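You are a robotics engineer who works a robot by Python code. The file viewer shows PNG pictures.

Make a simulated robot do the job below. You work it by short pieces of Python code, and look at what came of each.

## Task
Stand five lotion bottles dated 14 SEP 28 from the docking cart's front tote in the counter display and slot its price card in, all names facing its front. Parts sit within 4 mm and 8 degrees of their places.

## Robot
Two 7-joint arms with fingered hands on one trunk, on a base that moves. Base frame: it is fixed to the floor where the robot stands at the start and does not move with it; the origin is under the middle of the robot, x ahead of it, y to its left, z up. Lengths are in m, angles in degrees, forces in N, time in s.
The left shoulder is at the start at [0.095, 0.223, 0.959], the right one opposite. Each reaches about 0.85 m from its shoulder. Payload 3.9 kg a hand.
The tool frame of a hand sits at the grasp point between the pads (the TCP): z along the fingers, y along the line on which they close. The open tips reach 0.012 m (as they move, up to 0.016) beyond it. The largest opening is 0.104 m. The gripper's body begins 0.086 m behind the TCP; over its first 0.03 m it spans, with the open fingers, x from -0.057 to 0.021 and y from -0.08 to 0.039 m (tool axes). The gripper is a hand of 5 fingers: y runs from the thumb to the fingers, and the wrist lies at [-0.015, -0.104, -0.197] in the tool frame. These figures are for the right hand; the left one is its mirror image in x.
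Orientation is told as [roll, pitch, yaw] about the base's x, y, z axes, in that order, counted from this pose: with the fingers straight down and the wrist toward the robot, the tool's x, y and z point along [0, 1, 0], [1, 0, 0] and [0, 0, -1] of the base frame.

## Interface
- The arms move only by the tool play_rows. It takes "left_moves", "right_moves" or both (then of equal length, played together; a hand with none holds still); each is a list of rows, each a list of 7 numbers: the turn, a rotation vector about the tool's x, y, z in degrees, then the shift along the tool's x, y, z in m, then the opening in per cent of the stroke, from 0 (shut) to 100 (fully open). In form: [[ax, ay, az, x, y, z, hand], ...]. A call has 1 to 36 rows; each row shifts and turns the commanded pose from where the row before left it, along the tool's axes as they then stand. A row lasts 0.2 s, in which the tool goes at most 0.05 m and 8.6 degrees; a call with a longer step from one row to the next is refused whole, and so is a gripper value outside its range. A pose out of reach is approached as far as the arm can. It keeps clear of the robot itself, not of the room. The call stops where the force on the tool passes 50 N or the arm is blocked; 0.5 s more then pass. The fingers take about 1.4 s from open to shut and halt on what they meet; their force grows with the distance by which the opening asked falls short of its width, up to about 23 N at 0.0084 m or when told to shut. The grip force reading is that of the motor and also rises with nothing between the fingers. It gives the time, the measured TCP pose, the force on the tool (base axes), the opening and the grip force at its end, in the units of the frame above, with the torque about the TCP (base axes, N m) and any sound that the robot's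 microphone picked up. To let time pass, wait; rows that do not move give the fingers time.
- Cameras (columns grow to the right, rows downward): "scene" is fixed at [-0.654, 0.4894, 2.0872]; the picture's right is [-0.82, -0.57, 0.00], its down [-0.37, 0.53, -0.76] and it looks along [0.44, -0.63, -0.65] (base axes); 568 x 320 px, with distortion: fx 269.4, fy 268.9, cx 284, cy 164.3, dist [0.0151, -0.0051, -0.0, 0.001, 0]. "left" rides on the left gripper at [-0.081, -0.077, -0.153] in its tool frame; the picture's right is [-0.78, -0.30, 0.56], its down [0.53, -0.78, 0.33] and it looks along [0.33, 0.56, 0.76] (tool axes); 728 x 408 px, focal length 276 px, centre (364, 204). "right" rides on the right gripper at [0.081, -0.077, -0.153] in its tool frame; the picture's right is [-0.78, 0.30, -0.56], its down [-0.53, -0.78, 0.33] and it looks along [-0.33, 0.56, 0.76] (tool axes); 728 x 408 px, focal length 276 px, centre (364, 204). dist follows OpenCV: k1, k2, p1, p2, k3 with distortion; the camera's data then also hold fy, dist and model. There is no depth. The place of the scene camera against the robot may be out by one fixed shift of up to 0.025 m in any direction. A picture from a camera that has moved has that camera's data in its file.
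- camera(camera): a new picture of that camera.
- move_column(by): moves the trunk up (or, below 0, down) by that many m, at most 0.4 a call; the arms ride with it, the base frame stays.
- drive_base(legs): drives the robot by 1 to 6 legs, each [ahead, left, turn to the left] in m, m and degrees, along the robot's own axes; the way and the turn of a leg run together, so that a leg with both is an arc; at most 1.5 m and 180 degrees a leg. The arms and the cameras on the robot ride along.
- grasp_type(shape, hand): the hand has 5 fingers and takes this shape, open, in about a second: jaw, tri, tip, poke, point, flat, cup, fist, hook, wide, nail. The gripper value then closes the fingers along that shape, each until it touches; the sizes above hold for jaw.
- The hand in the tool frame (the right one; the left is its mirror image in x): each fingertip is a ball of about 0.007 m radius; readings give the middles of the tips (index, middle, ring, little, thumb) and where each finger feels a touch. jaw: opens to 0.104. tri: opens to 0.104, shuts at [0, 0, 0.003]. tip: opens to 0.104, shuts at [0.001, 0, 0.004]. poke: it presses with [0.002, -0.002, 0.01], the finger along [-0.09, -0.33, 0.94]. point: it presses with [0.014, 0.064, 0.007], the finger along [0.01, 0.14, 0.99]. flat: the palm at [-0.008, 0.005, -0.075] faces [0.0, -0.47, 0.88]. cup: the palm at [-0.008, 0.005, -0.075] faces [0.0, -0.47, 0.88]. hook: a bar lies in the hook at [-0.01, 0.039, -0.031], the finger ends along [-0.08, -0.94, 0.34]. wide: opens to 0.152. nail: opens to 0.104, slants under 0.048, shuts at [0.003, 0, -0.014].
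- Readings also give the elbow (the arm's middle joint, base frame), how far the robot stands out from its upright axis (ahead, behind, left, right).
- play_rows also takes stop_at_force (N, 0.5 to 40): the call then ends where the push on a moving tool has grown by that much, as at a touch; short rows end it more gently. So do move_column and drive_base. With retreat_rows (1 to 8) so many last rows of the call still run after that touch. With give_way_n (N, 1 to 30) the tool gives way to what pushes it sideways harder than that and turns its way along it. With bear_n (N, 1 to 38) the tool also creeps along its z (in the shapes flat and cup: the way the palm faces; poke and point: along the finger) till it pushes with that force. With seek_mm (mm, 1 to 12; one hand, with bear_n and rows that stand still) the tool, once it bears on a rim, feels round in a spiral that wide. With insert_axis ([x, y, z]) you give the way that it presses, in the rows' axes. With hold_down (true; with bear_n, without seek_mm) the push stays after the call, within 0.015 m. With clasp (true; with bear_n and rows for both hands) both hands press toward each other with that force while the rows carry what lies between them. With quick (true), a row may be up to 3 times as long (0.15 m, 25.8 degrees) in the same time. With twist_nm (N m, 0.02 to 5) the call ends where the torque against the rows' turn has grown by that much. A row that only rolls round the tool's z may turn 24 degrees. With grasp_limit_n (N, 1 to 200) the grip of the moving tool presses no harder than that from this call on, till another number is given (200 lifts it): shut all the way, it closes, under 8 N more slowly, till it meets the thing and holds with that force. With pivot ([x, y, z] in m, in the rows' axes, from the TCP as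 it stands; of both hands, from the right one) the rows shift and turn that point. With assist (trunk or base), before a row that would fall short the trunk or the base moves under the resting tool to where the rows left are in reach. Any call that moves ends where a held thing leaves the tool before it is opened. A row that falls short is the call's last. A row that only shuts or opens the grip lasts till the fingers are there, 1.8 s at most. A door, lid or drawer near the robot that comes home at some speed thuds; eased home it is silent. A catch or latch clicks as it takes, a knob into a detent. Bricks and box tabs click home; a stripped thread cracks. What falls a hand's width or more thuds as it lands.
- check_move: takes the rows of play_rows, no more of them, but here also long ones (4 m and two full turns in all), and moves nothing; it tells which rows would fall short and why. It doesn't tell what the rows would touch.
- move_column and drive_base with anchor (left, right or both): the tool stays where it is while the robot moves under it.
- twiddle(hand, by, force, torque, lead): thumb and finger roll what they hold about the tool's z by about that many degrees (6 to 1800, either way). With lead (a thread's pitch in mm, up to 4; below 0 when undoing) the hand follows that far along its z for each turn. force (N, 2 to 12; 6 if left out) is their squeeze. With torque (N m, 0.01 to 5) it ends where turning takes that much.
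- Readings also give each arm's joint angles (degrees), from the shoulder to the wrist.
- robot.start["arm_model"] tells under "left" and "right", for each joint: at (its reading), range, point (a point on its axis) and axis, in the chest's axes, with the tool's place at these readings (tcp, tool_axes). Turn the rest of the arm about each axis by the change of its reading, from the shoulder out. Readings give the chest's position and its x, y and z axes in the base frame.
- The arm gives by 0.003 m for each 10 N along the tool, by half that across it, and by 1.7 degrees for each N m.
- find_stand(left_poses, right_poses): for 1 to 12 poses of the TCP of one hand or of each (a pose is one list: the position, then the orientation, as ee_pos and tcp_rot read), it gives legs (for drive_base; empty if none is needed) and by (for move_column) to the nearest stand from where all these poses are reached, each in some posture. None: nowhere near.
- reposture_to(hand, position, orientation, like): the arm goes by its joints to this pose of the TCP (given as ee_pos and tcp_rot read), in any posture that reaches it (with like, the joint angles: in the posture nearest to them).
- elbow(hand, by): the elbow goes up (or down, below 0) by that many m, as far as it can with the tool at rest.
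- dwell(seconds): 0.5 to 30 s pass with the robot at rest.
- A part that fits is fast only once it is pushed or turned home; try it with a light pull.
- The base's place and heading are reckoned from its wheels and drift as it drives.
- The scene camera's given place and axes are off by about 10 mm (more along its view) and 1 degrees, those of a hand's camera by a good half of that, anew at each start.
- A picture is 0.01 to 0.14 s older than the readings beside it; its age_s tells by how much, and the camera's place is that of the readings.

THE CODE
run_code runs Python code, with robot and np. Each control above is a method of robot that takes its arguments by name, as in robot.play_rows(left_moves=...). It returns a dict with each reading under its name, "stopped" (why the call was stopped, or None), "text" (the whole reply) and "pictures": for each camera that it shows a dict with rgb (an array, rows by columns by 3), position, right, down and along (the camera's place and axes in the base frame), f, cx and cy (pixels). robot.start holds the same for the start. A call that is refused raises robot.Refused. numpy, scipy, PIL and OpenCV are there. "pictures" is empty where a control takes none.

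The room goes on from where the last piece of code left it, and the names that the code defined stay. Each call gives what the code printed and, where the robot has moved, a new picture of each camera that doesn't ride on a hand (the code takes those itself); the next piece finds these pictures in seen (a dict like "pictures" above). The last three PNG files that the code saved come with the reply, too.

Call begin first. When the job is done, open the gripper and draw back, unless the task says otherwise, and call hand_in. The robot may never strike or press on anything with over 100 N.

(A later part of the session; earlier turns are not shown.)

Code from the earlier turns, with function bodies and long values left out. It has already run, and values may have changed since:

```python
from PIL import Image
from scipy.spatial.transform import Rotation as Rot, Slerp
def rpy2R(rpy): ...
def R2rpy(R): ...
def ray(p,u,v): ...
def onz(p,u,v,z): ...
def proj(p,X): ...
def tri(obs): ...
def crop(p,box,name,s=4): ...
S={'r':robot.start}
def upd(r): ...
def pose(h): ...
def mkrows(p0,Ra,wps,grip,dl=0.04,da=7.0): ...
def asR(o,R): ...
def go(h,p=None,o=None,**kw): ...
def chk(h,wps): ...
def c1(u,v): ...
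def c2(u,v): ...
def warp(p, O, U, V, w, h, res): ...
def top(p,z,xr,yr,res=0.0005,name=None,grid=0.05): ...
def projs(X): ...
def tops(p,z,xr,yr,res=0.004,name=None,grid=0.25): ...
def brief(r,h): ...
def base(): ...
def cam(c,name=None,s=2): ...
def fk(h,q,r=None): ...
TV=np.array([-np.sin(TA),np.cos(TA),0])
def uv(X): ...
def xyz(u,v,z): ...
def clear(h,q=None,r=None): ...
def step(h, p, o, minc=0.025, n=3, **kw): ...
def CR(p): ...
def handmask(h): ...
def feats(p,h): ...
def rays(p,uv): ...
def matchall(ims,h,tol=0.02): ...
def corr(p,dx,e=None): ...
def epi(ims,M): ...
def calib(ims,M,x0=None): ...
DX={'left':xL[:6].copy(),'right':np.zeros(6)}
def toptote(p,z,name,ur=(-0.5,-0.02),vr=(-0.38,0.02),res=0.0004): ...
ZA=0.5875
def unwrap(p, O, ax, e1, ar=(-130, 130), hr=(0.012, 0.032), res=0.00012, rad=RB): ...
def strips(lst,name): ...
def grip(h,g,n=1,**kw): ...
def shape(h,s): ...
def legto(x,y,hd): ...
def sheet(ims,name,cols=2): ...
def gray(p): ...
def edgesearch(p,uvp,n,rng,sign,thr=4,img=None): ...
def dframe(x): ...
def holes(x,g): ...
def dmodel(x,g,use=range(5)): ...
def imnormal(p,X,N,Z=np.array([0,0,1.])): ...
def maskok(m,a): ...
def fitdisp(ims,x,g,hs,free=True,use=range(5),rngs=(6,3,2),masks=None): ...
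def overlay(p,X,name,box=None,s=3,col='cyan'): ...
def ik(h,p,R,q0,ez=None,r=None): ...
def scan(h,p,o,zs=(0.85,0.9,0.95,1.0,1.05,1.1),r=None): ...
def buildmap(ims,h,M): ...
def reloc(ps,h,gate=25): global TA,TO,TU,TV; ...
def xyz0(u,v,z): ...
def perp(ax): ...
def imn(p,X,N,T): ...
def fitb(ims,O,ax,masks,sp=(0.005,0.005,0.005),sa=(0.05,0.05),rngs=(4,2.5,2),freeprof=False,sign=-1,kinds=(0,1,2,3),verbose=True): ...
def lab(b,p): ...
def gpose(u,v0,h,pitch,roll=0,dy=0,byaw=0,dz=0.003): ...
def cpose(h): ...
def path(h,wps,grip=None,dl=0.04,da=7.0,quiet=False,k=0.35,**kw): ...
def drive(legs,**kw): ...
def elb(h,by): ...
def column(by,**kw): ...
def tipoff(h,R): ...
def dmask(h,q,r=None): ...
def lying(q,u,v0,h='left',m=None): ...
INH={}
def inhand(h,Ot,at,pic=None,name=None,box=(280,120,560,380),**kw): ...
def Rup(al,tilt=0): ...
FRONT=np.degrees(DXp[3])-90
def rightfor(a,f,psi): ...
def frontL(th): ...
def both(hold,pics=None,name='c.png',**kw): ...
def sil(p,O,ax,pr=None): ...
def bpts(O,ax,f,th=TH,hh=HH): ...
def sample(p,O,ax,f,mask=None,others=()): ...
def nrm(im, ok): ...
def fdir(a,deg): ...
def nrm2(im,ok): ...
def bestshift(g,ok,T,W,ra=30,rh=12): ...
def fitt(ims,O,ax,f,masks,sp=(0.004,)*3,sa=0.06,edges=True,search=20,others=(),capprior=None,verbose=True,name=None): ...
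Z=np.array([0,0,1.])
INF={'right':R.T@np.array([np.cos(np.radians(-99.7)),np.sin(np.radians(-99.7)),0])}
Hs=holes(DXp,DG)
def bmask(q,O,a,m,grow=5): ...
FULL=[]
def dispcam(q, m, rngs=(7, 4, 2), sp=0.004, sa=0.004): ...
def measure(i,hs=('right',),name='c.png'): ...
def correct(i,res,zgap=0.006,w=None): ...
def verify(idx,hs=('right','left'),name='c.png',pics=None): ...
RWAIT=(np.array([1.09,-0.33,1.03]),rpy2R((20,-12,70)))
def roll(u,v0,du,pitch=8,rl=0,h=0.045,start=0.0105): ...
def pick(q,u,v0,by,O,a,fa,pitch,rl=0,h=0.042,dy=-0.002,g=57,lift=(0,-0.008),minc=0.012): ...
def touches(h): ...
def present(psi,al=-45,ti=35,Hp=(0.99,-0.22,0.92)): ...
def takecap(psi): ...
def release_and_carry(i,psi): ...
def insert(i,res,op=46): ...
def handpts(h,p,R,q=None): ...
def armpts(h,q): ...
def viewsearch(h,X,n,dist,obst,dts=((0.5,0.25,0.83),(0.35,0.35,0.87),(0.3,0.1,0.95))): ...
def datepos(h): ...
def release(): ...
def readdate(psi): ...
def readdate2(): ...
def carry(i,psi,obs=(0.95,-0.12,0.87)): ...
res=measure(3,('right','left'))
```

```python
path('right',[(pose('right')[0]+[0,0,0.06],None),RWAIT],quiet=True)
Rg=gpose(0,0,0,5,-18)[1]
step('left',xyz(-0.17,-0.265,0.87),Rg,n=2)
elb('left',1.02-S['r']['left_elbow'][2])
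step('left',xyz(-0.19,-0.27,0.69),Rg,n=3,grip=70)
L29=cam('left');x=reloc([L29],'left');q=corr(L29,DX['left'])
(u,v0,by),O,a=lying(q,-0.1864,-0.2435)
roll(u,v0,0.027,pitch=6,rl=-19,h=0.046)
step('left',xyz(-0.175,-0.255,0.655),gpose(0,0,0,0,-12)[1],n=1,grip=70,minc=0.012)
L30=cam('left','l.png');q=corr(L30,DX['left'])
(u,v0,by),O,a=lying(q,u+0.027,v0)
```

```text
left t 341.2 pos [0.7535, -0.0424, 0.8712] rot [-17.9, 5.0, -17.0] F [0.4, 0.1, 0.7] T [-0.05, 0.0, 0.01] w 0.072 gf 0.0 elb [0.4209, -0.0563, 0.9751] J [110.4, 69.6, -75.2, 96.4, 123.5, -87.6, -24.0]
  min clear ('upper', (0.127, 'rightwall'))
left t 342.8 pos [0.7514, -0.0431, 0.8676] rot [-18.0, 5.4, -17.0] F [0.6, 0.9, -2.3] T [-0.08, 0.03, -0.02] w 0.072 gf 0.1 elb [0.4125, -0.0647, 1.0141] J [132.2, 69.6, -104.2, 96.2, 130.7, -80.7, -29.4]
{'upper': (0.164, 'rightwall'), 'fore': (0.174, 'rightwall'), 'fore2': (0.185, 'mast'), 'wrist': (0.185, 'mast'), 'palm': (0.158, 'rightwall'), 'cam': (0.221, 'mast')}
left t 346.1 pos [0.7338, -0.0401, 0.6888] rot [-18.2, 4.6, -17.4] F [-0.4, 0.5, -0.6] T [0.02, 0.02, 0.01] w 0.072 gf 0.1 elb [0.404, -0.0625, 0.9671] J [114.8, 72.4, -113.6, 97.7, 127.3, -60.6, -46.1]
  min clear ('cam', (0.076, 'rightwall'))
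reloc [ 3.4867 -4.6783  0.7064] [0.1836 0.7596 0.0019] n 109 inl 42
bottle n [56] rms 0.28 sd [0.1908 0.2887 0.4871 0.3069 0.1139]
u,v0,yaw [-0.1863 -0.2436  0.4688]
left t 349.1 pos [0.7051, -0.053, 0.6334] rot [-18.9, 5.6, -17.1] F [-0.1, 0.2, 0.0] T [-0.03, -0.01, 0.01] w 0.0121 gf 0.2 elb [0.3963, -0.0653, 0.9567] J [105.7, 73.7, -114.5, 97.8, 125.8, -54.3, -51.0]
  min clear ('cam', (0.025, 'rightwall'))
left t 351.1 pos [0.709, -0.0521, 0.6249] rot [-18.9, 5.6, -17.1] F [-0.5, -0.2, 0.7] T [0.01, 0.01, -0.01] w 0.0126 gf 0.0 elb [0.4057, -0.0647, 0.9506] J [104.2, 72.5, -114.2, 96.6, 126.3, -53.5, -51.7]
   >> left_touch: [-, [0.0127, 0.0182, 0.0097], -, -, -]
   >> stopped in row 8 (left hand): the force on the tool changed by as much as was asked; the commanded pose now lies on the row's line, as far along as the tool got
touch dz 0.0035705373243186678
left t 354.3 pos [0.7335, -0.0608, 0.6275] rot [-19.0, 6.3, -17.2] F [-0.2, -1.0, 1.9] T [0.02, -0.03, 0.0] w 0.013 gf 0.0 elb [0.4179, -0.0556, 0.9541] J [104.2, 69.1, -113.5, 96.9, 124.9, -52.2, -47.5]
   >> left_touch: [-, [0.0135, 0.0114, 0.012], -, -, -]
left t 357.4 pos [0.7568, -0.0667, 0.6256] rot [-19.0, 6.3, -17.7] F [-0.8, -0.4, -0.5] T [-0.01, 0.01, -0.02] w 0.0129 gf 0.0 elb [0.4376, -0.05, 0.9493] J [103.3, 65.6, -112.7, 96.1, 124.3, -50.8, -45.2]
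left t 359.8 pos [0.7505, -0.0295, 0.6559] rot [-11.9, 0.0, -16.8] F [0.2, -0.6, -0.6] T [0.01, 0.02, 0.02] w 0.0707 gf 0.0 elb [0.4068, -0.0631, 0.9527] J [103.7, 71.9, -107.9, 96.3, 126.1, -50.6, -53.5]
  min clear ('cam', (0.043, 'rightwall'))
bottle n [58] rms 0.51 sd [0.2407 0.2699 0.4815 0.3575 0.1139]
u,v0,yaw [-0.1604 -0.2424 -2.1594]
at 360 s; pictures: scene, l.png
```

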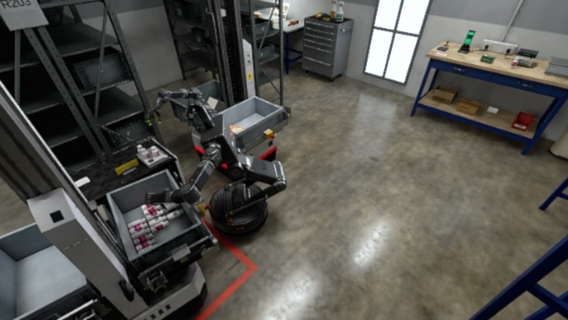

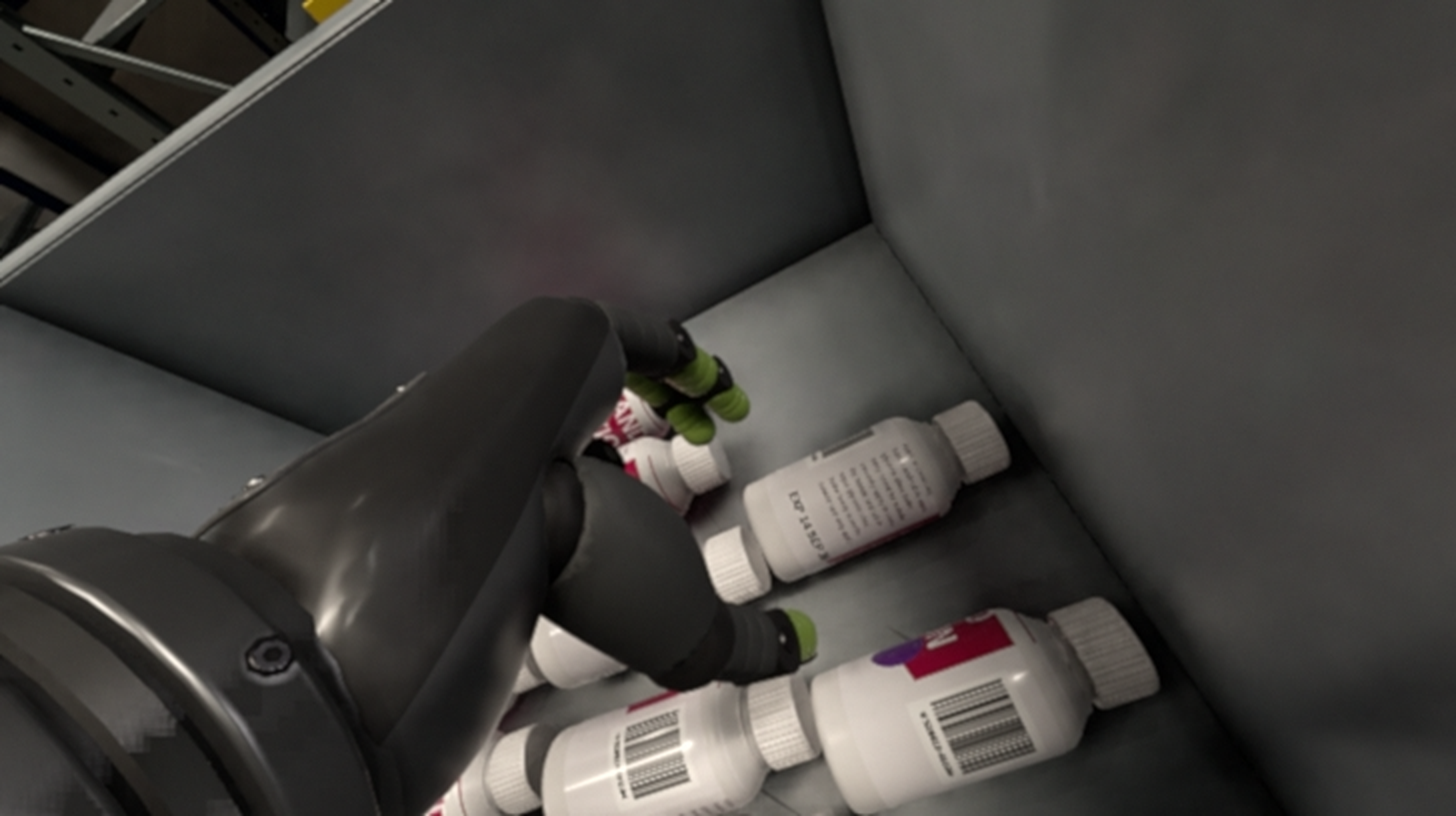

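```python
upd(robot.dwell(seconds=1.0))
L31=cam('left');q=corr(L31,DX['left'])
toptote(q,ZA,'t1.png',ur=(-0.29,-0.08),vr=(-0.38,-0.17),res=0.00025)
for uu in (-0.16,-0.155,-0.15,-0.145): (u,v0,by),O,a=lying(q,uu,-0.2435)
```

```text
bottle n [57] rms 0.21 sd [0.2194 0.2691 0.4792 0.2467 0.1139]
u,v0,yaw [-0.1626 -0.2419  0.0359]
bottle n [25] rms 0.49 sd [0.3582 0.3582 0.4835 0.4382 0.114 ]
u,v0,yaw [-0.1581 -0.2429  0.0016]
bottle n [28] rms 0.51 sd [0.3333 0.3275 0.4705 0.4776 0.1139]
u,v0,yaw [-0.1531 -0.2431  0.7843]
bottle n [20] rms 0.45 sd [0.4065 0.4463 0.4839 0.4866 0.114 ]
u,v0,yaw [-0.1459 -0.2431 -1.1658]
at 361 s; pictures: scene, t1.png
```

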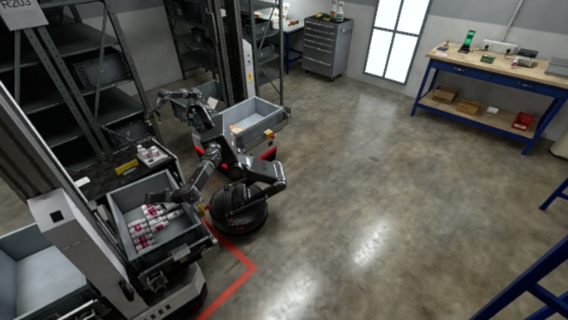

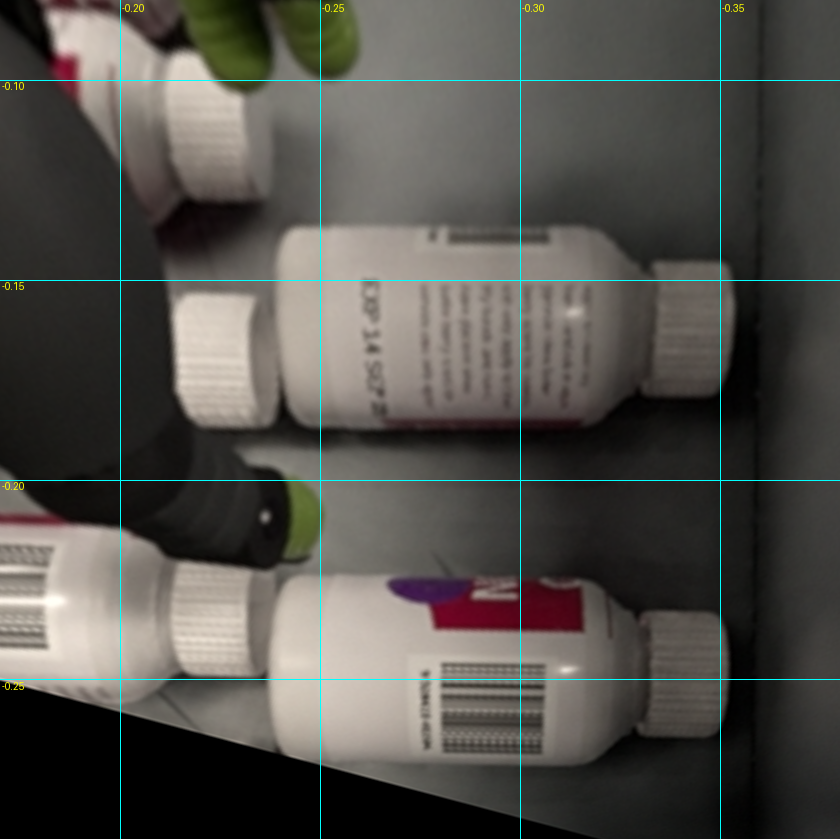

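```python
(u,v0,by),O,a=lying(q,-0.1626,-0.242)
pick(q,u,v0,by,O,a,169,2,rl=-17,h=0.037,dy=0.001,g=57,lift=(0.0,-0.002))
p,R=cpose('left');step('left',p+[0,0,0.23]+0.02*TV,None,n=3,dl=0.025,minc=0.012)
L32=cam('left','l0.png')
if S['r']['left_elbow'][2]>1.0: elb('left',0.98-S['r']['left_elbow'][2])
Hp=np.array([0.99,-0.21,0.92]);RH=Rup(-45,24)
step('left',(0.84,-0.08,0.92),None,n=1,dl=0.03)
step('left',Hp,RH,n=3,dl=0.03,da=6)
O,a,f,Xd,nd=datepos('left');RR=rightfor(a,f,8);print(R2rpy(RR));scan('right',O+0.1*a,RR,zs=(0.95,1.02))
chk('right',[(O+0.2*a,RR),(O+0.1*a,RR)])
```

```text
bottle n [57] rms 0.20 sd [0.2192 0.269  0.4792 0.2464 0.1139]
u,v0,yaw [-0.1626 -0.2419  0.0372]
  fitt dv mm [-0.6 -0.1 -0.3] deg [-0.2 -0.  -7.5] n [9865] rms 0.120
left t 361.5 pos [0.7553, -0.0568, 0.6303] rot [-17.1, 2.1, -17.0] F [0.2, -0.4, 0.8] T [0.0, 0.0, 0.01] w 0.0647 gf 2.3 elb [0.4248, -0.057, 0.948] J [100.8, 68.5, -109.0, 96.0, 126.5, -49.9, -50.1]
  min clear ('cam', (0.028, 'rightwall'))
left t 363.5 pos [0.7568, -0.0561, 0.5876] rot [-17.1, 2.0, -16.8] F [0.4, 0.6, 0.1] T [0.01, -0.01, -0.03] w 0.0596 gf 0.1 elb [0.4359, -0.0512, 0.9316] J [96.4, 65.5, -110.7, 92.2, 129.1, -45.6, -55.5]
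{'upper': (0.086, 'rightwall'), 'fore': (0.055, 'rightwall'), 'fore2': (0.056, 'rightwall'), 'wrist': (0.093, 'rightwall'), 'palm': (0.075, 'rightwall'), 'cam': (0.024, 'rightwall')}
left t 365.3 pos [0.7573, -0.0563, 0.5903] rot [-17.2, 2.0, -17.3] F [0.7, 0.8, 0.8] T [0.03, 0.0, 0.0] w 0.0395 gf 12.5 elb [0.4359, -0.0512, 0.9316] J [96.4, 65.5, -110.6, 92.0, 129.2, -46.2, -55.9]
   >> left_mean force: [0.11, 0.23, 0.18]
   >> left_touch: [[-0.0095, 0.021, 0.0038], [0.0084, 0.0214, 0.0039], -, -, [0.0006, -0.0232, 0.0031]]
   >> right_mean force: [-0.02, 0.0, -0.24]
(array([ 0.035 , -0.0017, -0.008 ]), array([-0.9553,  0.0021,  0.2956])) front angle 162.8060678169853
left t 367.0 pos [0.755, -0.0596, 0.6452] rot [-17.1, 2.0, -17.3] F [0.6, 0.5, -1.1] T [0.01, 0.01, -0.01] w 0.0388 gf 12.2 elb [0.4212, -0.0568, 0.9521] J [104.2, 69.3, -110.6, 97.7, 126.7, -51.0, -49.1]
   >> left_touch: [[-0.0086, 0.0218, 0.0035], [0.0089, 0.021, 0.0035], -, -, [0.0005, -0.0235, 0.0033]]
left t 370.8 pos [0.7622, -0.0396, 0.8767] rot [-17.1, 2.0, -17.3] F [0.4, -0.1, -0.7] T [-0.03, -0.01, -0.02] w 0.0388 gf 12.1 elb [0.4136, -0.0619, 1.0094] J [123.9, 69.5, -95.8, 94.9, 129.8, -79.8, -30.9]
   >> left_touch: [[-0.0088, 0.0207, 0.0043], [0.0091, 0.0207, 0.003], -, -, [0.0, -0.0219, 0.0025]]
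  min clear ('upper', (0.162, 'rightwall'))
left t 371.9 pos [0.7621, -0.0396, 0.8763] rot [-17.2, 2.0, -17.3] F [0.1, -0.2, -1.4] T [0.02, 0.01, -0.01] w 0.039 gf 11.8 elb [0.4183, -0.0573, 0.9912] J [117.2, 69.8, -85.0, 95.2, 127.2, -82.9, -28.2]
   >> left_touch: [[-0.0082, 0.0207, 0.0029], [0.0078, 0.0213, 0.003], -, -, [0.0009, -0.0231, 0.0016]]
{'upper': (0.143, 'rightwall'), 'fore': (0.15, 'rightwall'), 'fore2': (0.181, 'mast'), 'wrist': (0.181, 'mast'), 'palm': (0.168, 'rightwall'), 'cam': (0.217, 'mast')}
left t 373.7 pos [0.8363, -0.0781, 0.9185] rot [-17.1, 2.0, -17.3] F [0.5, -0.1, -2.1] T [0.03, -0.03, -0.01] w 0.0383 gf 11.6 elb [0.4828, -0.042, 1.0126] J [119.9, 57.6, -82.0, 92.7, 125.8, -81.5, -17.1]
   >> left_touch: [[-0.0091, 0.0209, 0.0044], [0.008, 0.0211, 0.0026], -, -, [0.0001, -0.0238, 0.003]]
  min clear ('upper', (0.157, 'rightwall'))
left t 378.2 pos [0.9912, -0.2083, 0.92] rot [-65.9, -0.2, 44.9] F [-0.3, 0.4, -1.0] T [0.0, 0.0, 0.0] w 0.0383 gf 12.0 elb [0.505, -0.0365, 0.974] J [108.4, 54.5, -87.5, 126.1, 49.9, -29.7, 120.9]
   >> left_touch: [[-0.0089, 0.0215, 0.0041], [0.0091, 0.0207, 0.0029], -, -, [0.0005, -0.024, 0.0033]]
  min clear ('palm', (0.109, 'farwall'))
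[41.2839  1.0726 43.634 ]
0.95 err 0.0 [100.  40. -54. 119.  71. -78.  92.] [ 1.182 -0.634  0.95 ] {'upper': 0.424, 'fore': 0.427, 'fore2': 0.358, 'wrist': 0.312, 'palm': 0.246, 'cam': 0.335}
1.02 err 0.0 [118.  47. -76. 119.  77. -63.  96.] [ 1.181 -0.67   1.02 ] {'upper': 0.439, 'fore': 0.468, 'fore2': 0.358, 'wrist': 0.312, 'palm': 0.246, 'cam': 0.335}
every row is in reach
right fingertips at the last pose, as now bent (base frame): [[1.037, -0.212, 0.969], [1.046, -0.222, 0.957], [1.054, -0.285, 0.992], [1.062, -0.294, 0.989], [0.996, -0.261, 0.964]]
at 378 s; pictures: scene, l0.png
```

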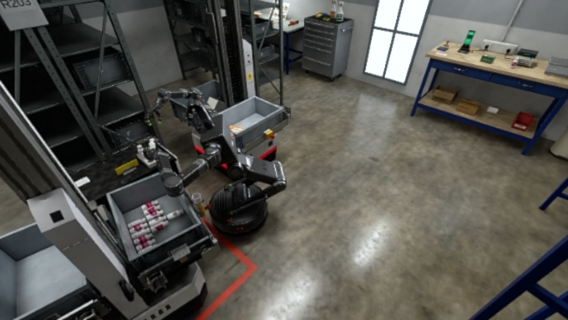

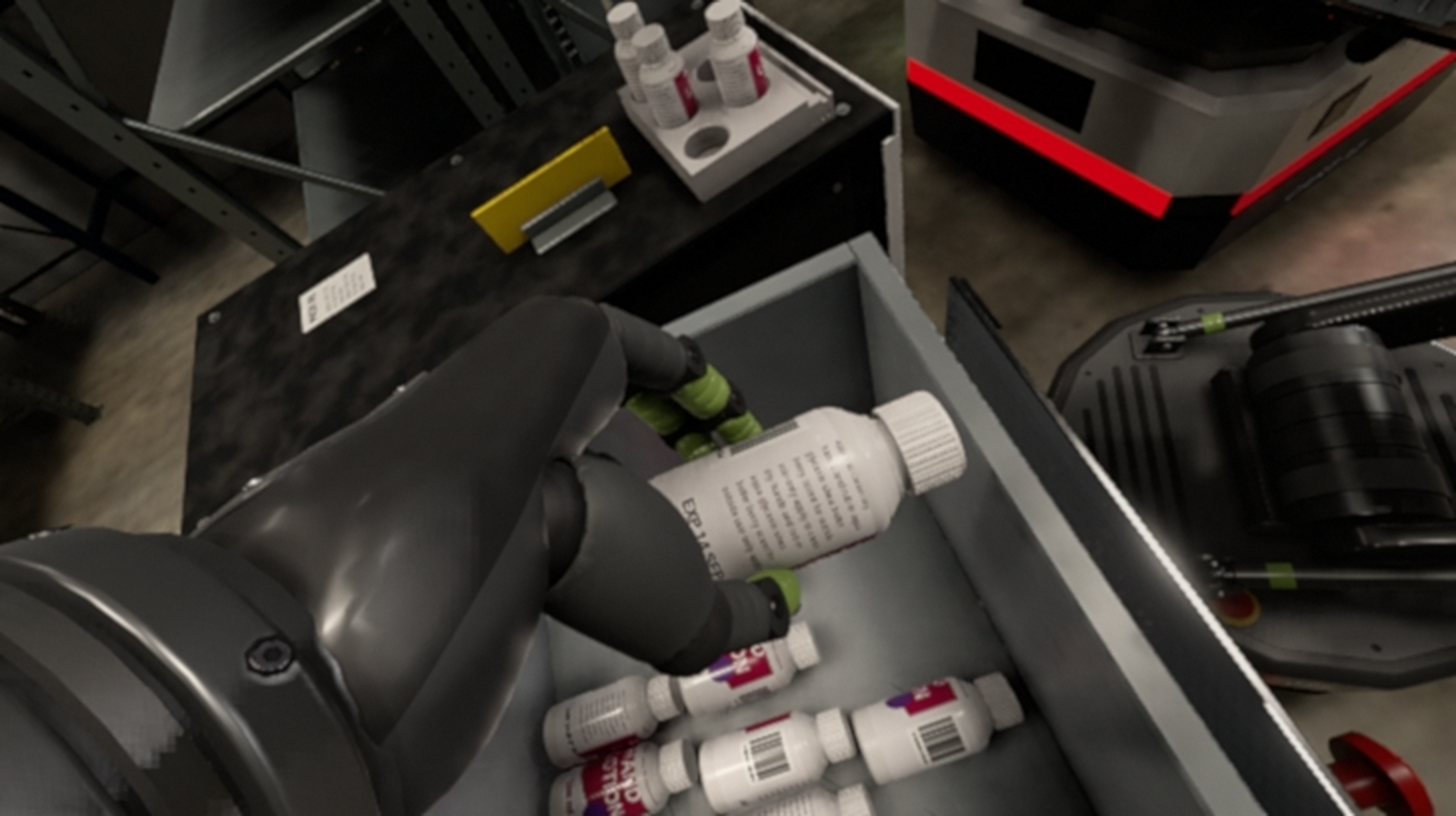

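```python
def apart(p,R,skip=3): return min(np.linalg.norm(a-b)-r1-r2 for a,r1 in handpts('right',p,R)[skip:9] for b,r2 in handpts('left',*pose('left'))+armpts('left',S['r']['left_joint angles']))
print(apart(O+0.102*a,RR));assert apart(O+0.102*a,RR)>0.02
r=go('right',O+0.2*a,RR,grip=50);assert 'out of reach' not in r['text']
takecap(8)
release()
go('right',(1.07,-0.34,0.96),(0,0,8+32),dl=0.03,da=6,quiet=True)
step('left',(1.0,-0.13,0.89),(0,-30,0),n=2)
readdate2()
```

```text
0.07841078642718902
right t 379.6 pos [1.0657, -0.2887, 1.0405] rot [41.3, 1.1, 43.6] F [0.2, -0.5, 0.9] T [0.01, 0.05, 0.0] w 0.051 gf 0.0 elb [1.1551, -0.7422, 1.0796] J [141.0, 55.4, -89.6, 112.9, 99.6, -59.4, 81.1]
   >> left_touch: [[-0.0079, 0.0212, 0.0046], [0.0082, 0.0216, 0.0025], -, -, [0.0004, -0.0245, 0.0029]]
bottle n [23, 38] rms 0.42 sd [0.3244 0.206  0.259  0.3208 0.451 ]
in left (array([ 0.0347, -0.0024, -0.0091]), array([-0.9478,  0.0187,  0.3182])) world [ 0.9736 -0.1935  0.8917] [ 0.487  -0.4693  0.7366]
bottle n [24, 57] rms 0.44 sd [0.2415 0.1608 0.2047 0.2912 0.3607]
in left (array([ 0.0341, -0.0006, -0.012 ]), array([-0.937 , -0.0157,  0.3491])) world [ 0.973  -0.1905  0.8936] [ 0.4795 -0.5104  0.7139]
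right t 382.8 pos [1.0228, -0.2445, 0.9656] rot [44.6, 0.4, 43.2] F [0.3, -0.8, 0.2] T [0.01, 0.03, 0.02] w 0.05 gf 0.1 elb [1.1646, -0.7032, 1.0722] J [134.7, 50.0, -96.0, 121.7, 79.3, -48.2, 101.7]
   >> left_touch: [[-0.0068, 0.0206, 0.0043], [0.0077, 0.0209, 0.0029], -, -, [0.0008, -0.0225, 0.0037]]
cap in right [0.002  0.0007 0.0008]
right t 385.2 pos [1.0231, -0.2447, 0.9661] rot [44.6, 0.4, 43.1] F [0.0, -0.1, 0.4] T [-0.01, 0.0, -0.02] w 0.0218 gf 12.7 elb [1.1654, -0.7036, 1.0692] J [134.7, 50.0, -96.0, 121.7, 79.4, -48.3, 101.6]
   >> left_mean force: [-0.32, -0.28, -1.39]
   >> left_touch: [[-0.0079, 0.0211, 0.0056], [0.0076, 0.0204, 0.0027], -, -, [-0.0001, -0.0232, 0.0029]]
   >> right_mean force: [0.31, 0.35, -0.12]
   >> right_touch: [[0.0062, 0.0114, 0.0034], [-0.007, 0.0151, 0.0038], -, -, [-0.0003, -0.0159, 0.0031]]
left t 397.0 pos [0.9997, -0.1289, 0.8904] rot [-0.2, -29.9, 0.0] F [0.5, 0.1, 0.1] T [0.03, -0.03, 0.03] w 0.073 gf 0.1 elb [0.5133, -0.0364, 1.0061] J [119.2, 52.1, -95.5, 116.5, 61.5, -29.6, 40.8]
   >> right_touch: [[0.0064, 0.0118, 0.004], [-0.0068, 0.0153, 0.0043], -, -, [-0.0017, -0.0146, 0.003]]
  min clear ('palm', (0.121, 'farwall'))
left t 398.1 pos [1.0692, -0.1989, 0.8693] rot [-0.2, -34.8, -1.7] F [-0.2, 0.3, 0.1] T [-0.02, 0.03, 0.02] w 0.073 gf 0.1 elb [0.5967, -0.0394, 0.9603] J [106.7, 37.7, -87.5, 114.2, 36.8, -35.4, 58.0]
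   >> right_touch: [[0.0073, 0.0123, 0.0041], [-0.0069, 0.0146, 0.0043], -, -, [-0.0008, -0.0149, 0.0026]]
  min clear ('upper', (0.118, 'rightwall'))
at 399 s; pictures: scene, c.png, l.png, d.png
```

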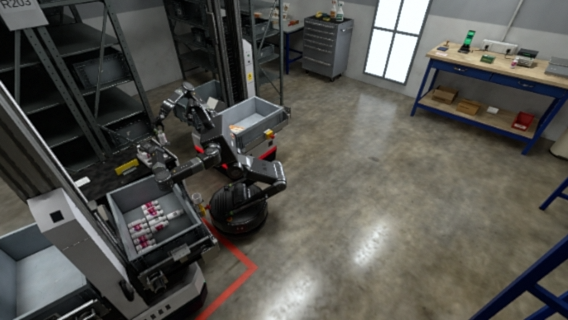

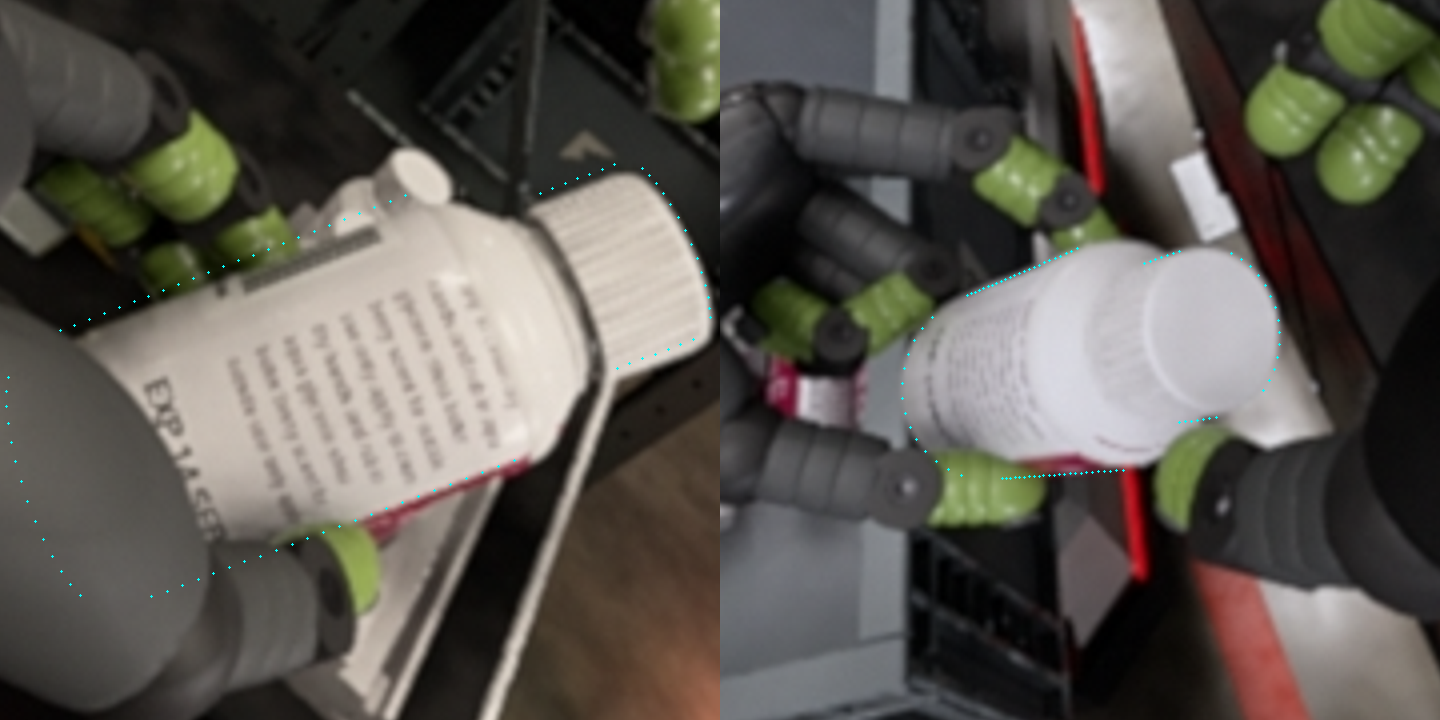

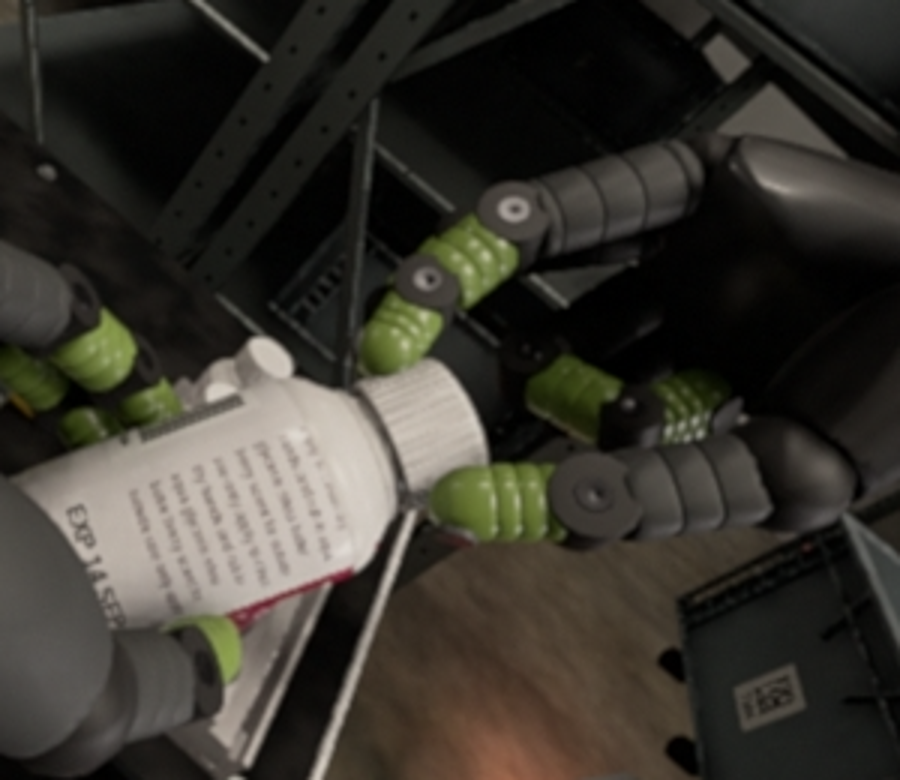

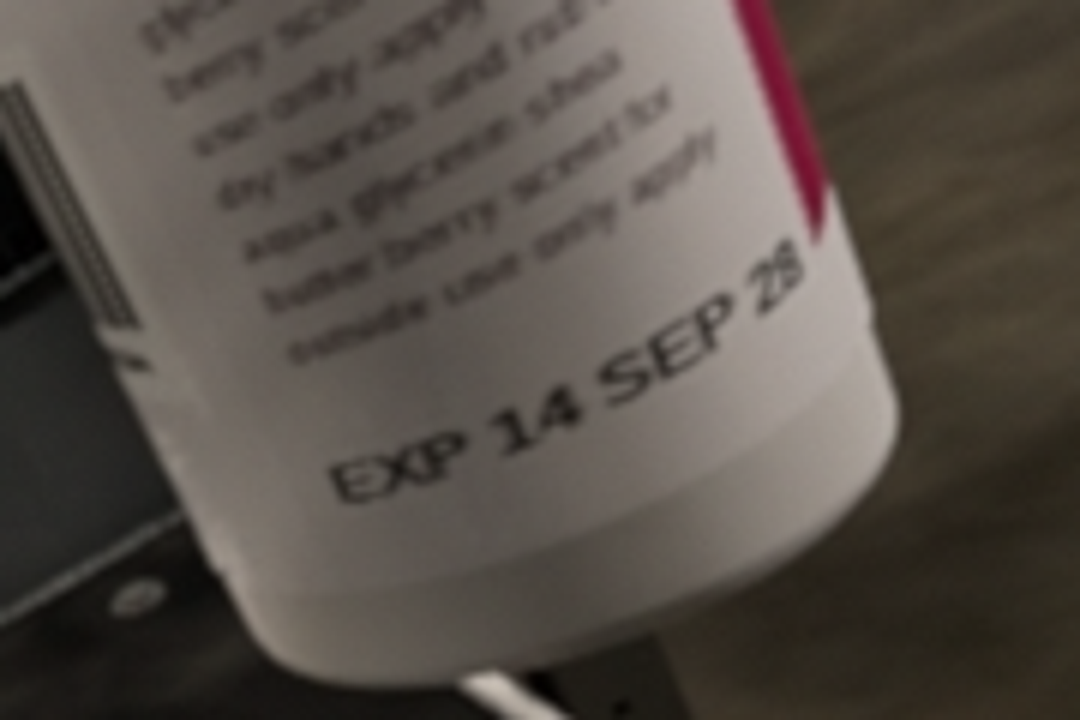

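```python
def measure(i,hs=('right',),name='c.png'):
    p,R=pose('right');O=p+R@INH['right'][0];a=R@INH['right'][1];f=R@INF['right'];res={};out=[];z0=INH['right'][0][2]
    oth=[(Hs[j]-[0,0,0.028],Z) for j in FULL]
    for h in hs:
        q=corr(cam(h),DX[h]);m=dmask(h,q)
        for k in FULL: m=bmask(q,Hs[k]-[0,0,0.028],Z,m,grow=3)
        qd=dispcam(q,bmask(q,O,a,m))
        if h=='right':
            Rc=CR(qd)@CR(q).T;O0=qd['position']+Rc@(O-q['position']);cp=qd['position']+Rc@(p+R@np.array([-0.001,0.0005,z0-0.1])-q['position'])
            O1,a1,f1=fitt([qd],O0,Rc@a,Rc@f,[dmask(h,q)],sp=(0.002,)*3,sa=0.03,search=9,edges=False,capprior=(cp,0.002),name=name,others=oth)
        else: O1,a1,f1=fitt([qd],*res['right'][:3],[dmask(h,q)],sp=(0.002,)*3,sa=0.03,search=0,edges=False,name=name,others=oth)
        out.append(np.array(Image.open(name)));res[h]=(O1,a1,f1,qd)
        print(h,'bottom-hole mm',np.round((O1-Hs[i])*1e3,1),'tilt',np.round(np.degrees(a1[:2]),1),'name err %.1f'%(np.degrees(np.arctan2(f1[1],f1[0]))-FRONT))
    Image.fromarray(np.hstack(out)).save(name);return res
carry(4,8,obs=(0.98,-0.14,0.87))
res=measure(4,('right','left'))
```

```text
left t 400.4 pos [0.9777, -0.1372, 0.871] rot [0.1, -20.3, -9.8] F [0.1, 0.4, -0.4] T [0.05, -0.01, -0.02] w 0.073 gf 0.0 elb [0.5148, -0.0413, 1.0357] J [127.8, 51.0, -104.6, 112.2, 95.0, -29.7, 8.6]
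   >> right_touch: [[0.0064, 0.0114, 0.0036], [-0.0061, 0.0152, 0.0042], -, -, [-0.0008, -0.0153, 0.0023]]
  min clear ('palm', (0.109, 'farwall'))
right t 402.2 pos [1.1284, -0.402, 0.9254] rot [-0.2, -0.1, 8.2] F [0.7, 0.2, -0.2] T [0.0, 0.01, 0.0] w 0.0218 gf 12.6 elb [1.1387, -0.7127, 1.1265] J [152.5, 47.1, -108.9, 122.9, 87.6, -98.4, 105.0]
   >> right_touch: [[0.0062, 0.0125, 0.0034], [-0.008, 0.0152, 0.004], -, -, [-0.0006, -0.0146, 0.0031]]
  fitt dv mm [2.2 0.8 0.6] deg [-0.4  2.6  8. ] n [5618] rms 0.079
(array([0.0027, 0.0025, 0.1037]), array([-0.0452, -0.0047, -0.999 ])) name err 8.093274723637649
right t 406.3 pos [1.2409, -0.3055, 0.8345] rot [-0.2, -0.3, 0.3] F [0.6, 0.1, -0.7] T [-0.01, -0.01, 0.01] w 0.0218 gf 13.0 elb [1.1538, -0.6188, 1.0865] J [134.0, 35.1, -116.5, 95.1, 74.3, -85.8, 102.7]
   >> right_touch: [[0.0057, 0.0122, 0.0034], [-0.008, 0.015, 0.0043], -, -, [-0.0016, -0.0149, 0.0035]]
hands apart 0.10570957336652115
  dispcam mm [-0.8  0.5 -1.7] deg [0.09 0.1  0.33] n 98 rms 0.50
  fitt dv mm [-0.7  0.5  0.4] deg [ 0.5 -0.2  3.5] n [5404] rms 0.087
right bottom-hole mm [-1.4  3.  15.6] tilt [-1.  -2.2] name err 4.0
  dispcam mm [ 1.9  2.3 -2.1] deg [ 0.13 -0.05  0.01] n 86 rms 0.38
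  fitt dv mm [-0.7 -1.   1.5] deg [ 1.4  0.5 -3.1] n [5976] rms 0.109
left bottom-hole mm [-0.8  2.4 17.1] tilt [-2.4 -2.7] name err 1.0
at 406 s; pictures: scene, c0.png, c.png
```

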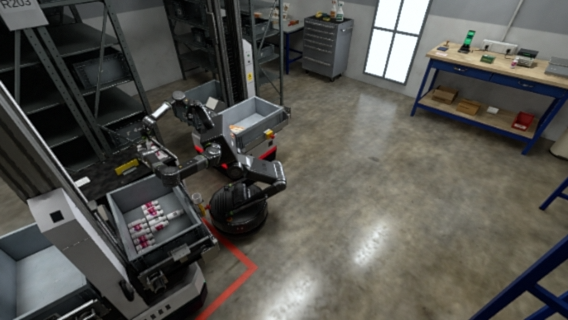

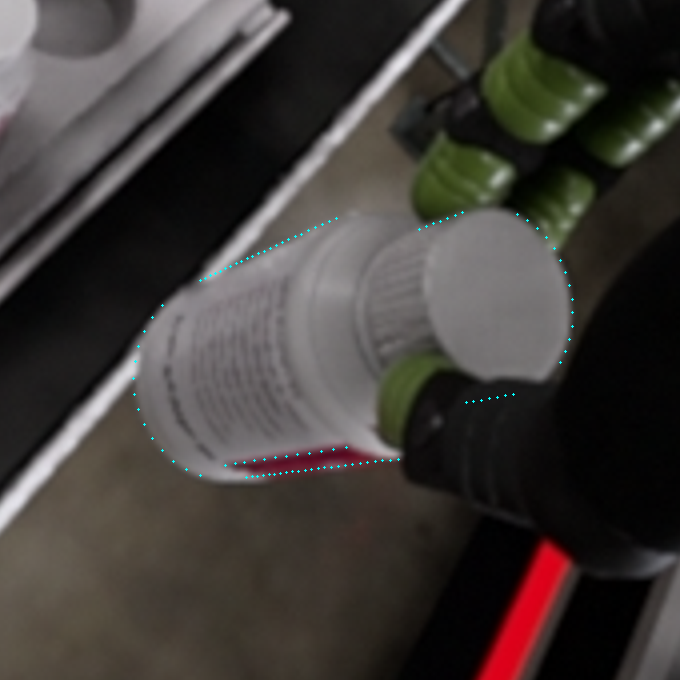

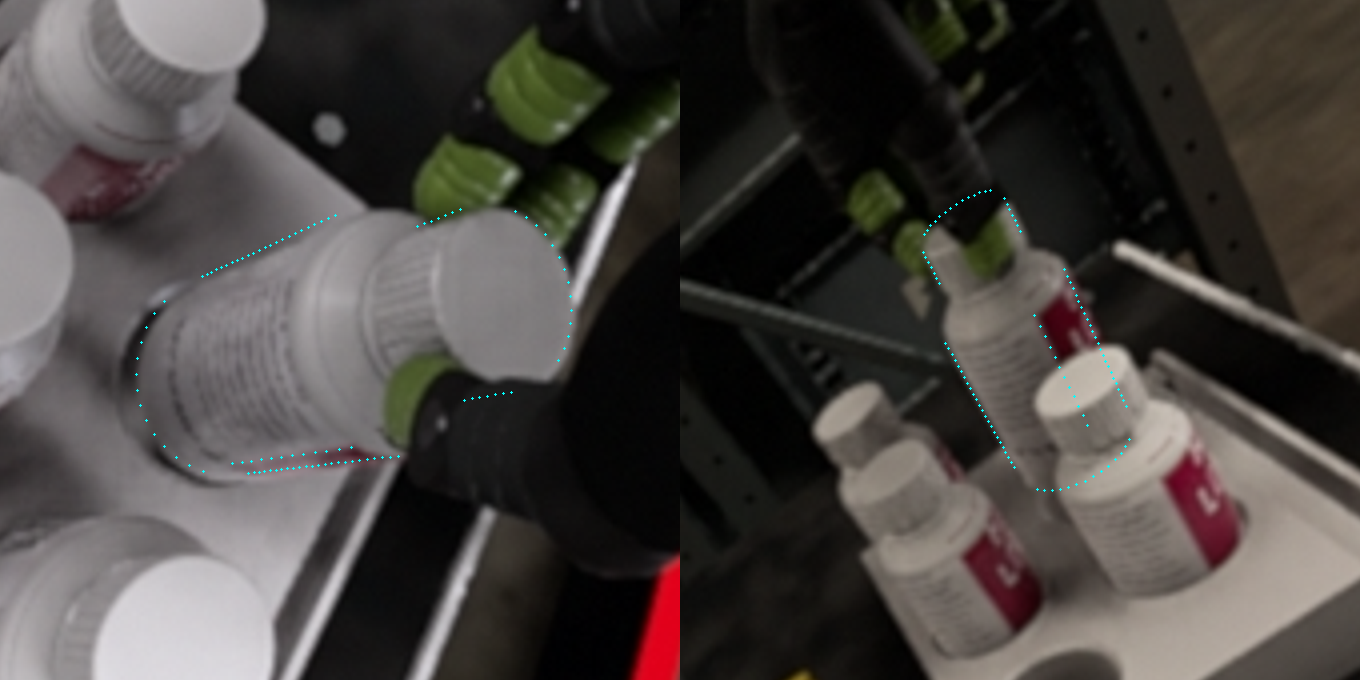

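```python
qd=res['right'][3];O1,a1,f1=res['right'][:3];oth=[(Hs[j]-[0,0,0.028],Z) for j in FULL]
m=dmask('right',qd)
Ob,ab,_=fitb([qd],O1,a1,[m],sp=(0.002,0.002,0.0007),sa=(0.03,0.03),sign=0,kinds=(0,2,3),rngs=(3,2,2))
print((Ob-Hs[4])*1e3,np.degrees(ab[:2]))
for d in (-8,0):
    O2,a2,f2=fitt([qd],Ob,ab,Rot.from_rotvec([0,0,np.radians(d)]).apply(f1),[m],sp=(0.001,)*3,sa=0.015,search=0,edges=True,name='c%d.png'%abs(d),others=oth)
    print((O2-Hs[4])*1e3,np.degrees(a2[:2]),np.degrees(np.arctan2(f2[1],f2[0]))-FRONT)
```

```text
bottle n [44] rms 0.42 sd [0.6835 0.6124 0.6863 0.9442 1.0349]
[-2.2513  2.1549 15.4273] [-0.2344 -3.1497]
  fitt dv mm [-0.   0.4 -0.6] deg [ 0.1 -0.2  4.8] n [5759] rms 0.093
[-2.2176  2.3924 14.7753] [-0.3289 -2.9408] 0.7715237500582361
  fitt dv mm [ 0.   0.5 -0.7] deg [ 0.3 -0.2  0.2] n [5724] rms 0.099
[-2.0238  2.4697 14.7524] [-0.4944 -2.9683] 4.221520701986108
at 406 s; pictures: c8.png, c0.png
```

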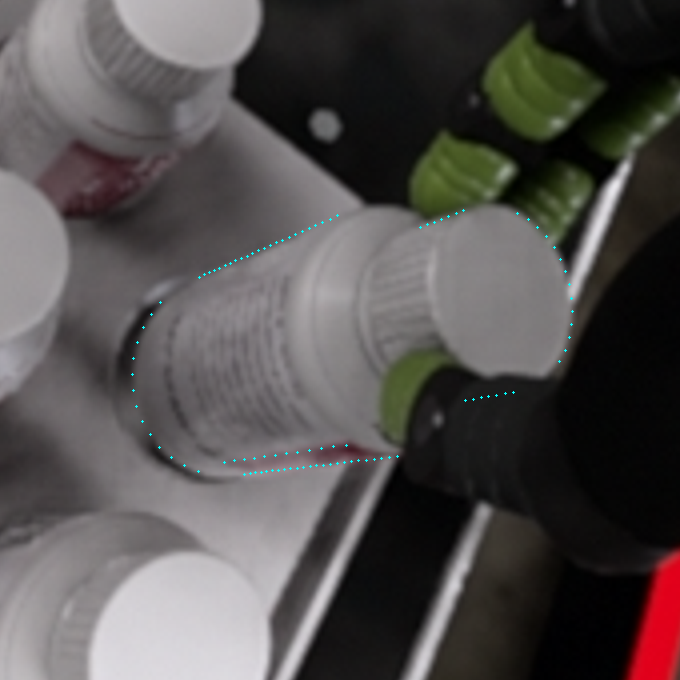

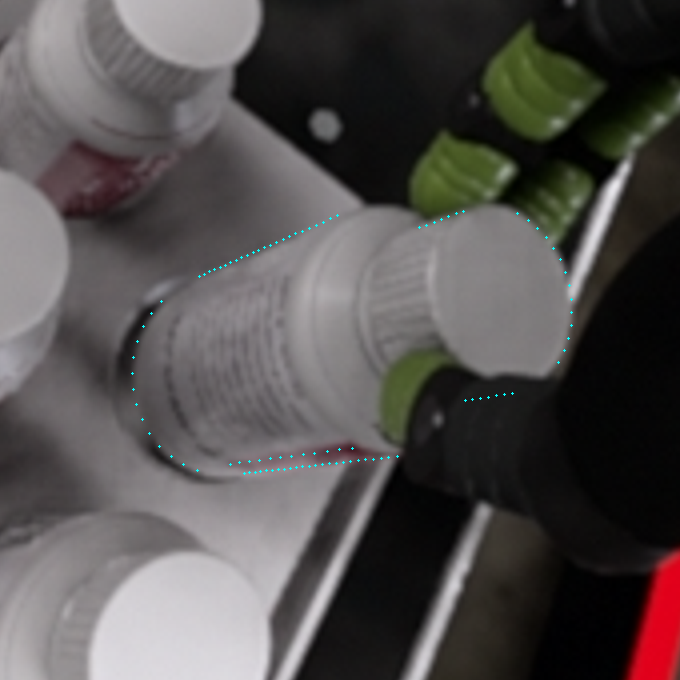

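```python
an=np.array([np.radians(-0.6),np.radians(-2.6),1]);fn=np.array([np.cos(np.radians(FRONT+2)),np.sin(np.radians(FRONT+2)),0])
qs_=insert(4,{'x':(Hs[4]+np.array([-1.7,2.3,15.5])*1e-3,an/np.linalg.norm(an),fn)},op=43)
```

```text
right t 410.9 pos [1.244, -0.3036, 0.7907] rot [-2.6, 0.2, -1.9] F [-1.1, -0.2, 2.4] T [0.03, 0.01, -0.02] w 0.0208 gf 16.4 elb [1.1581, -0.6026, 1.0661] J [130.7, 32.6, -119.1, 92.8, 73.7, -84.8, 105.6]
   >> right_touch: [[0.0067, 0.0109, 0.0043], [-0.008, 0.0149, 0.0041], -, -, [-0.0019, -0.0147, 0.0027]]
   >> stopped in row 15 (right hand): the force on the tool changed by as much as was asked; the commanded pose now lies on the row's line, as far along as the tool got
sank 0.028275895182867883
right t 413.6 pos [1.244, -0.3044, 0.7901] rot [-2.6, 0.4, -2.1] F [-0.1, -0.7, 0.2] T [-0.03, 0.01, -0.01] w 0.0431 gf 0.1 elb [1.1579, -0.6032, 1.0656] J [130.7, 32.7, -119.1, 92.9, 73.8, -84.8, 105.6]
   >> left_mean force: [0.01, -0.03, -0.25]
   >> right_mean force: [0.13, -0.04, -0.09]
right t 415.0 pos [1.2429, -0.3029, 0.84] rot [-2.6, 0.5, -2.1] F [-0.4, -0.3, -0.2] T [-0.01, 0.01, 0.01] w 0.0431 gf 0.0 elb [1.1527, -0.6067, 1.0882] J [134.4, 32.7, -115.9, 91.1, 77.0, -88.9, 101.2]
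  dispcam mm [-0.7 -0.7 -2.3] deg [0.13 0.29 0.38] n 102 rms 0.54
  dispcam mm [ 2.1  2.4 -2.4] deg [ 0.13 -0.06 -0.01] n 79 rms 0.37
  fitt dv mm [0.5 0.  0.4] deg [ 0.3 -0.2  0.1] n [3012, 1232] rms 0.071
hole 4 bottom mm [  0.8  -0.1 -29.1] tilt [-0.2  0.2] name err 0.1
at 415 s; pictures: scene, c.png
```

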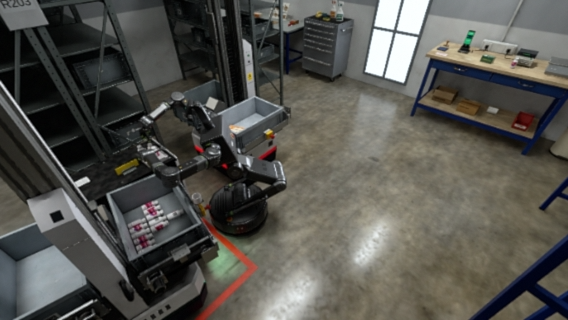

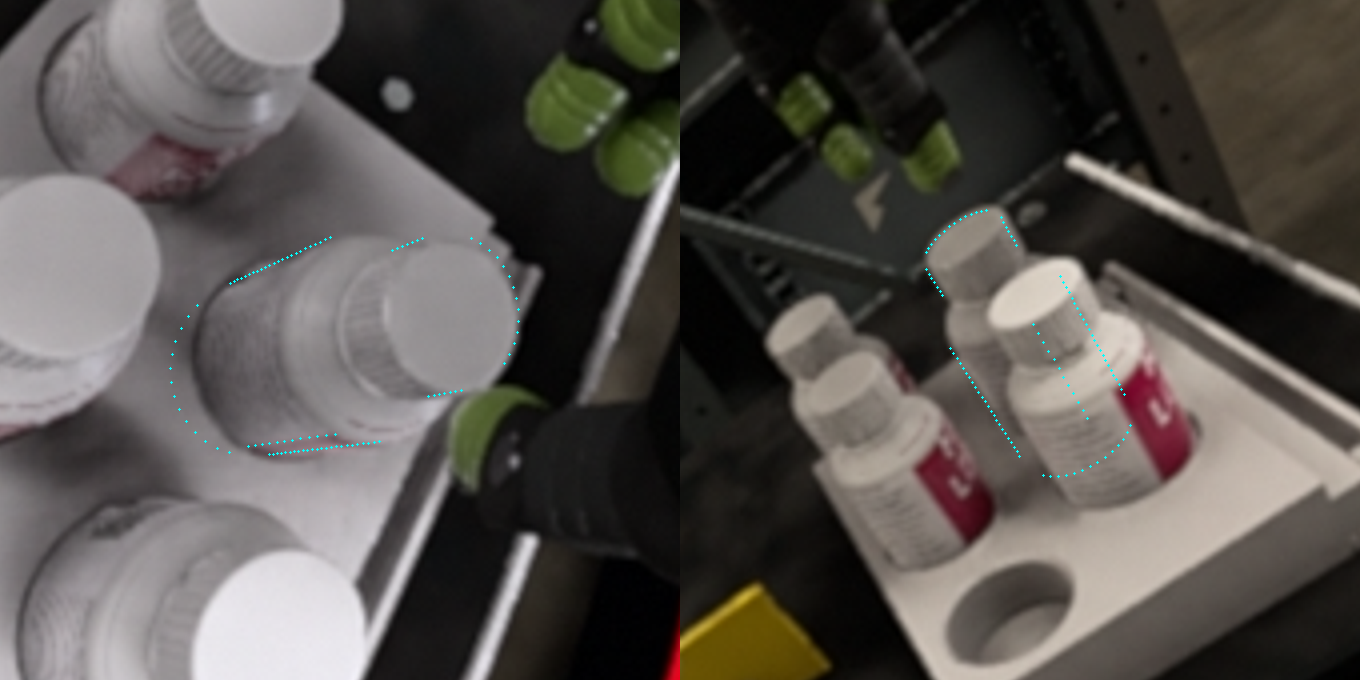

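```python
path('right',[(pose('right')[0]+[0,0,0.06],None),RWAIT],quiet=True)
pg,Rg=gpose(-0.138,-0.006,0.048,0,20);scan('left',pg,Rg,zs=(0.9,0.95,1.0))
step('left',(0.86,-0.02,0.90),(5,0,-17),n=2)
step('left',xyz(-0.15,-0.085,0.82),Rg,n=2)
step('left',xyz(-0.15,-0.07,0.68),Rg,n=3,grip=70)
L33=cam('left','l.png');x=reloc([L33],'left');q=corr(L33,DX['left'])
toptote(q,ZA,'t1.png',ur=(-0.27,-0.06),vr=(-0.2,0.02),res=0.00025)
```

```text
0.9 err 0.0 [ 90.  52. -98.  63. 123. -33. -81.] [ 0.51  -0.042  0.9  ] {'upper': 0.057, 'fore': 0.059, 'fore2': 0.063, 'wrist': 0.048, 'palm': 0.026, 'cam': 0.071}
0.95 err 0.0 [ 106.   47. -130.   63.  160.  -25. -101.] [ 0.539 -0.035  0.95 ] {'upper': 0.107, 'fore': 0.105, 'fore2': 0.063, 'wrist': 0.048, 'palm': 0.026, 'cam': 0.071}
1.0 err 0.7 [ 108.   47. -133.   63.  164.  -25. -103.] [ 0.543 -0.035  0.955] {'upper': 0.111, 'fore': 0.109, 'fore2': 0.064, 'wrist': 0.049, 'palm': 0.027, 'cam': 0.072}
left t 421.0 pos [0.8601, -0.0206, 0.9014] rot [5.0, -0.1, -16.8] F [0.2, 0.0, 0.0] T [-0.04, 0.0, 0.01] w 0.073 gf 0.1 elb [0.4646, -0.0507, 1.0404] J [128.6, 59.1, -97.1, 96.6, 114.3, -65.0, -27.2]
  min clear ('palm', (0.173, 'farwall'))
left t 423.4 pos [0.8237, 0.125, 0.8233] rot [20.0, -0.1, -17.4] F [-0.3, -0.3, 0.5] T [0.01, 0.0, -0.01] w 0.073 gf 0.1 elb [0.4461, -0.0474, 0.9942] J [116.2, 64.4, -95.1, 83.3, 109.0, -55.2, -54.9]
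  min clear ('palm', (0.094, 'mast'))
left t 426.7 pos [0.828, 0.1377, 0.6785] rot [19.9, 0.1, -17.3] F [-1.0, 0.9, -0.2] T [0.04, -0.02, 0.03] w 0.073 gf 0.0 elb [0.4623, -0.0442, 0.9419] J [99.1, 61.3, -96.3, 77.1, 112.0, -39.6, -66.0]
  min clear ('palm', (0.044, 'leftwall'))
reloc [ 4.7096 -4.0068 -0.2219] [ 0.2697 -0.0001 -0.0334] n 119 inl 55
at 427 s; pictures: scene, l.png, t1.png
```

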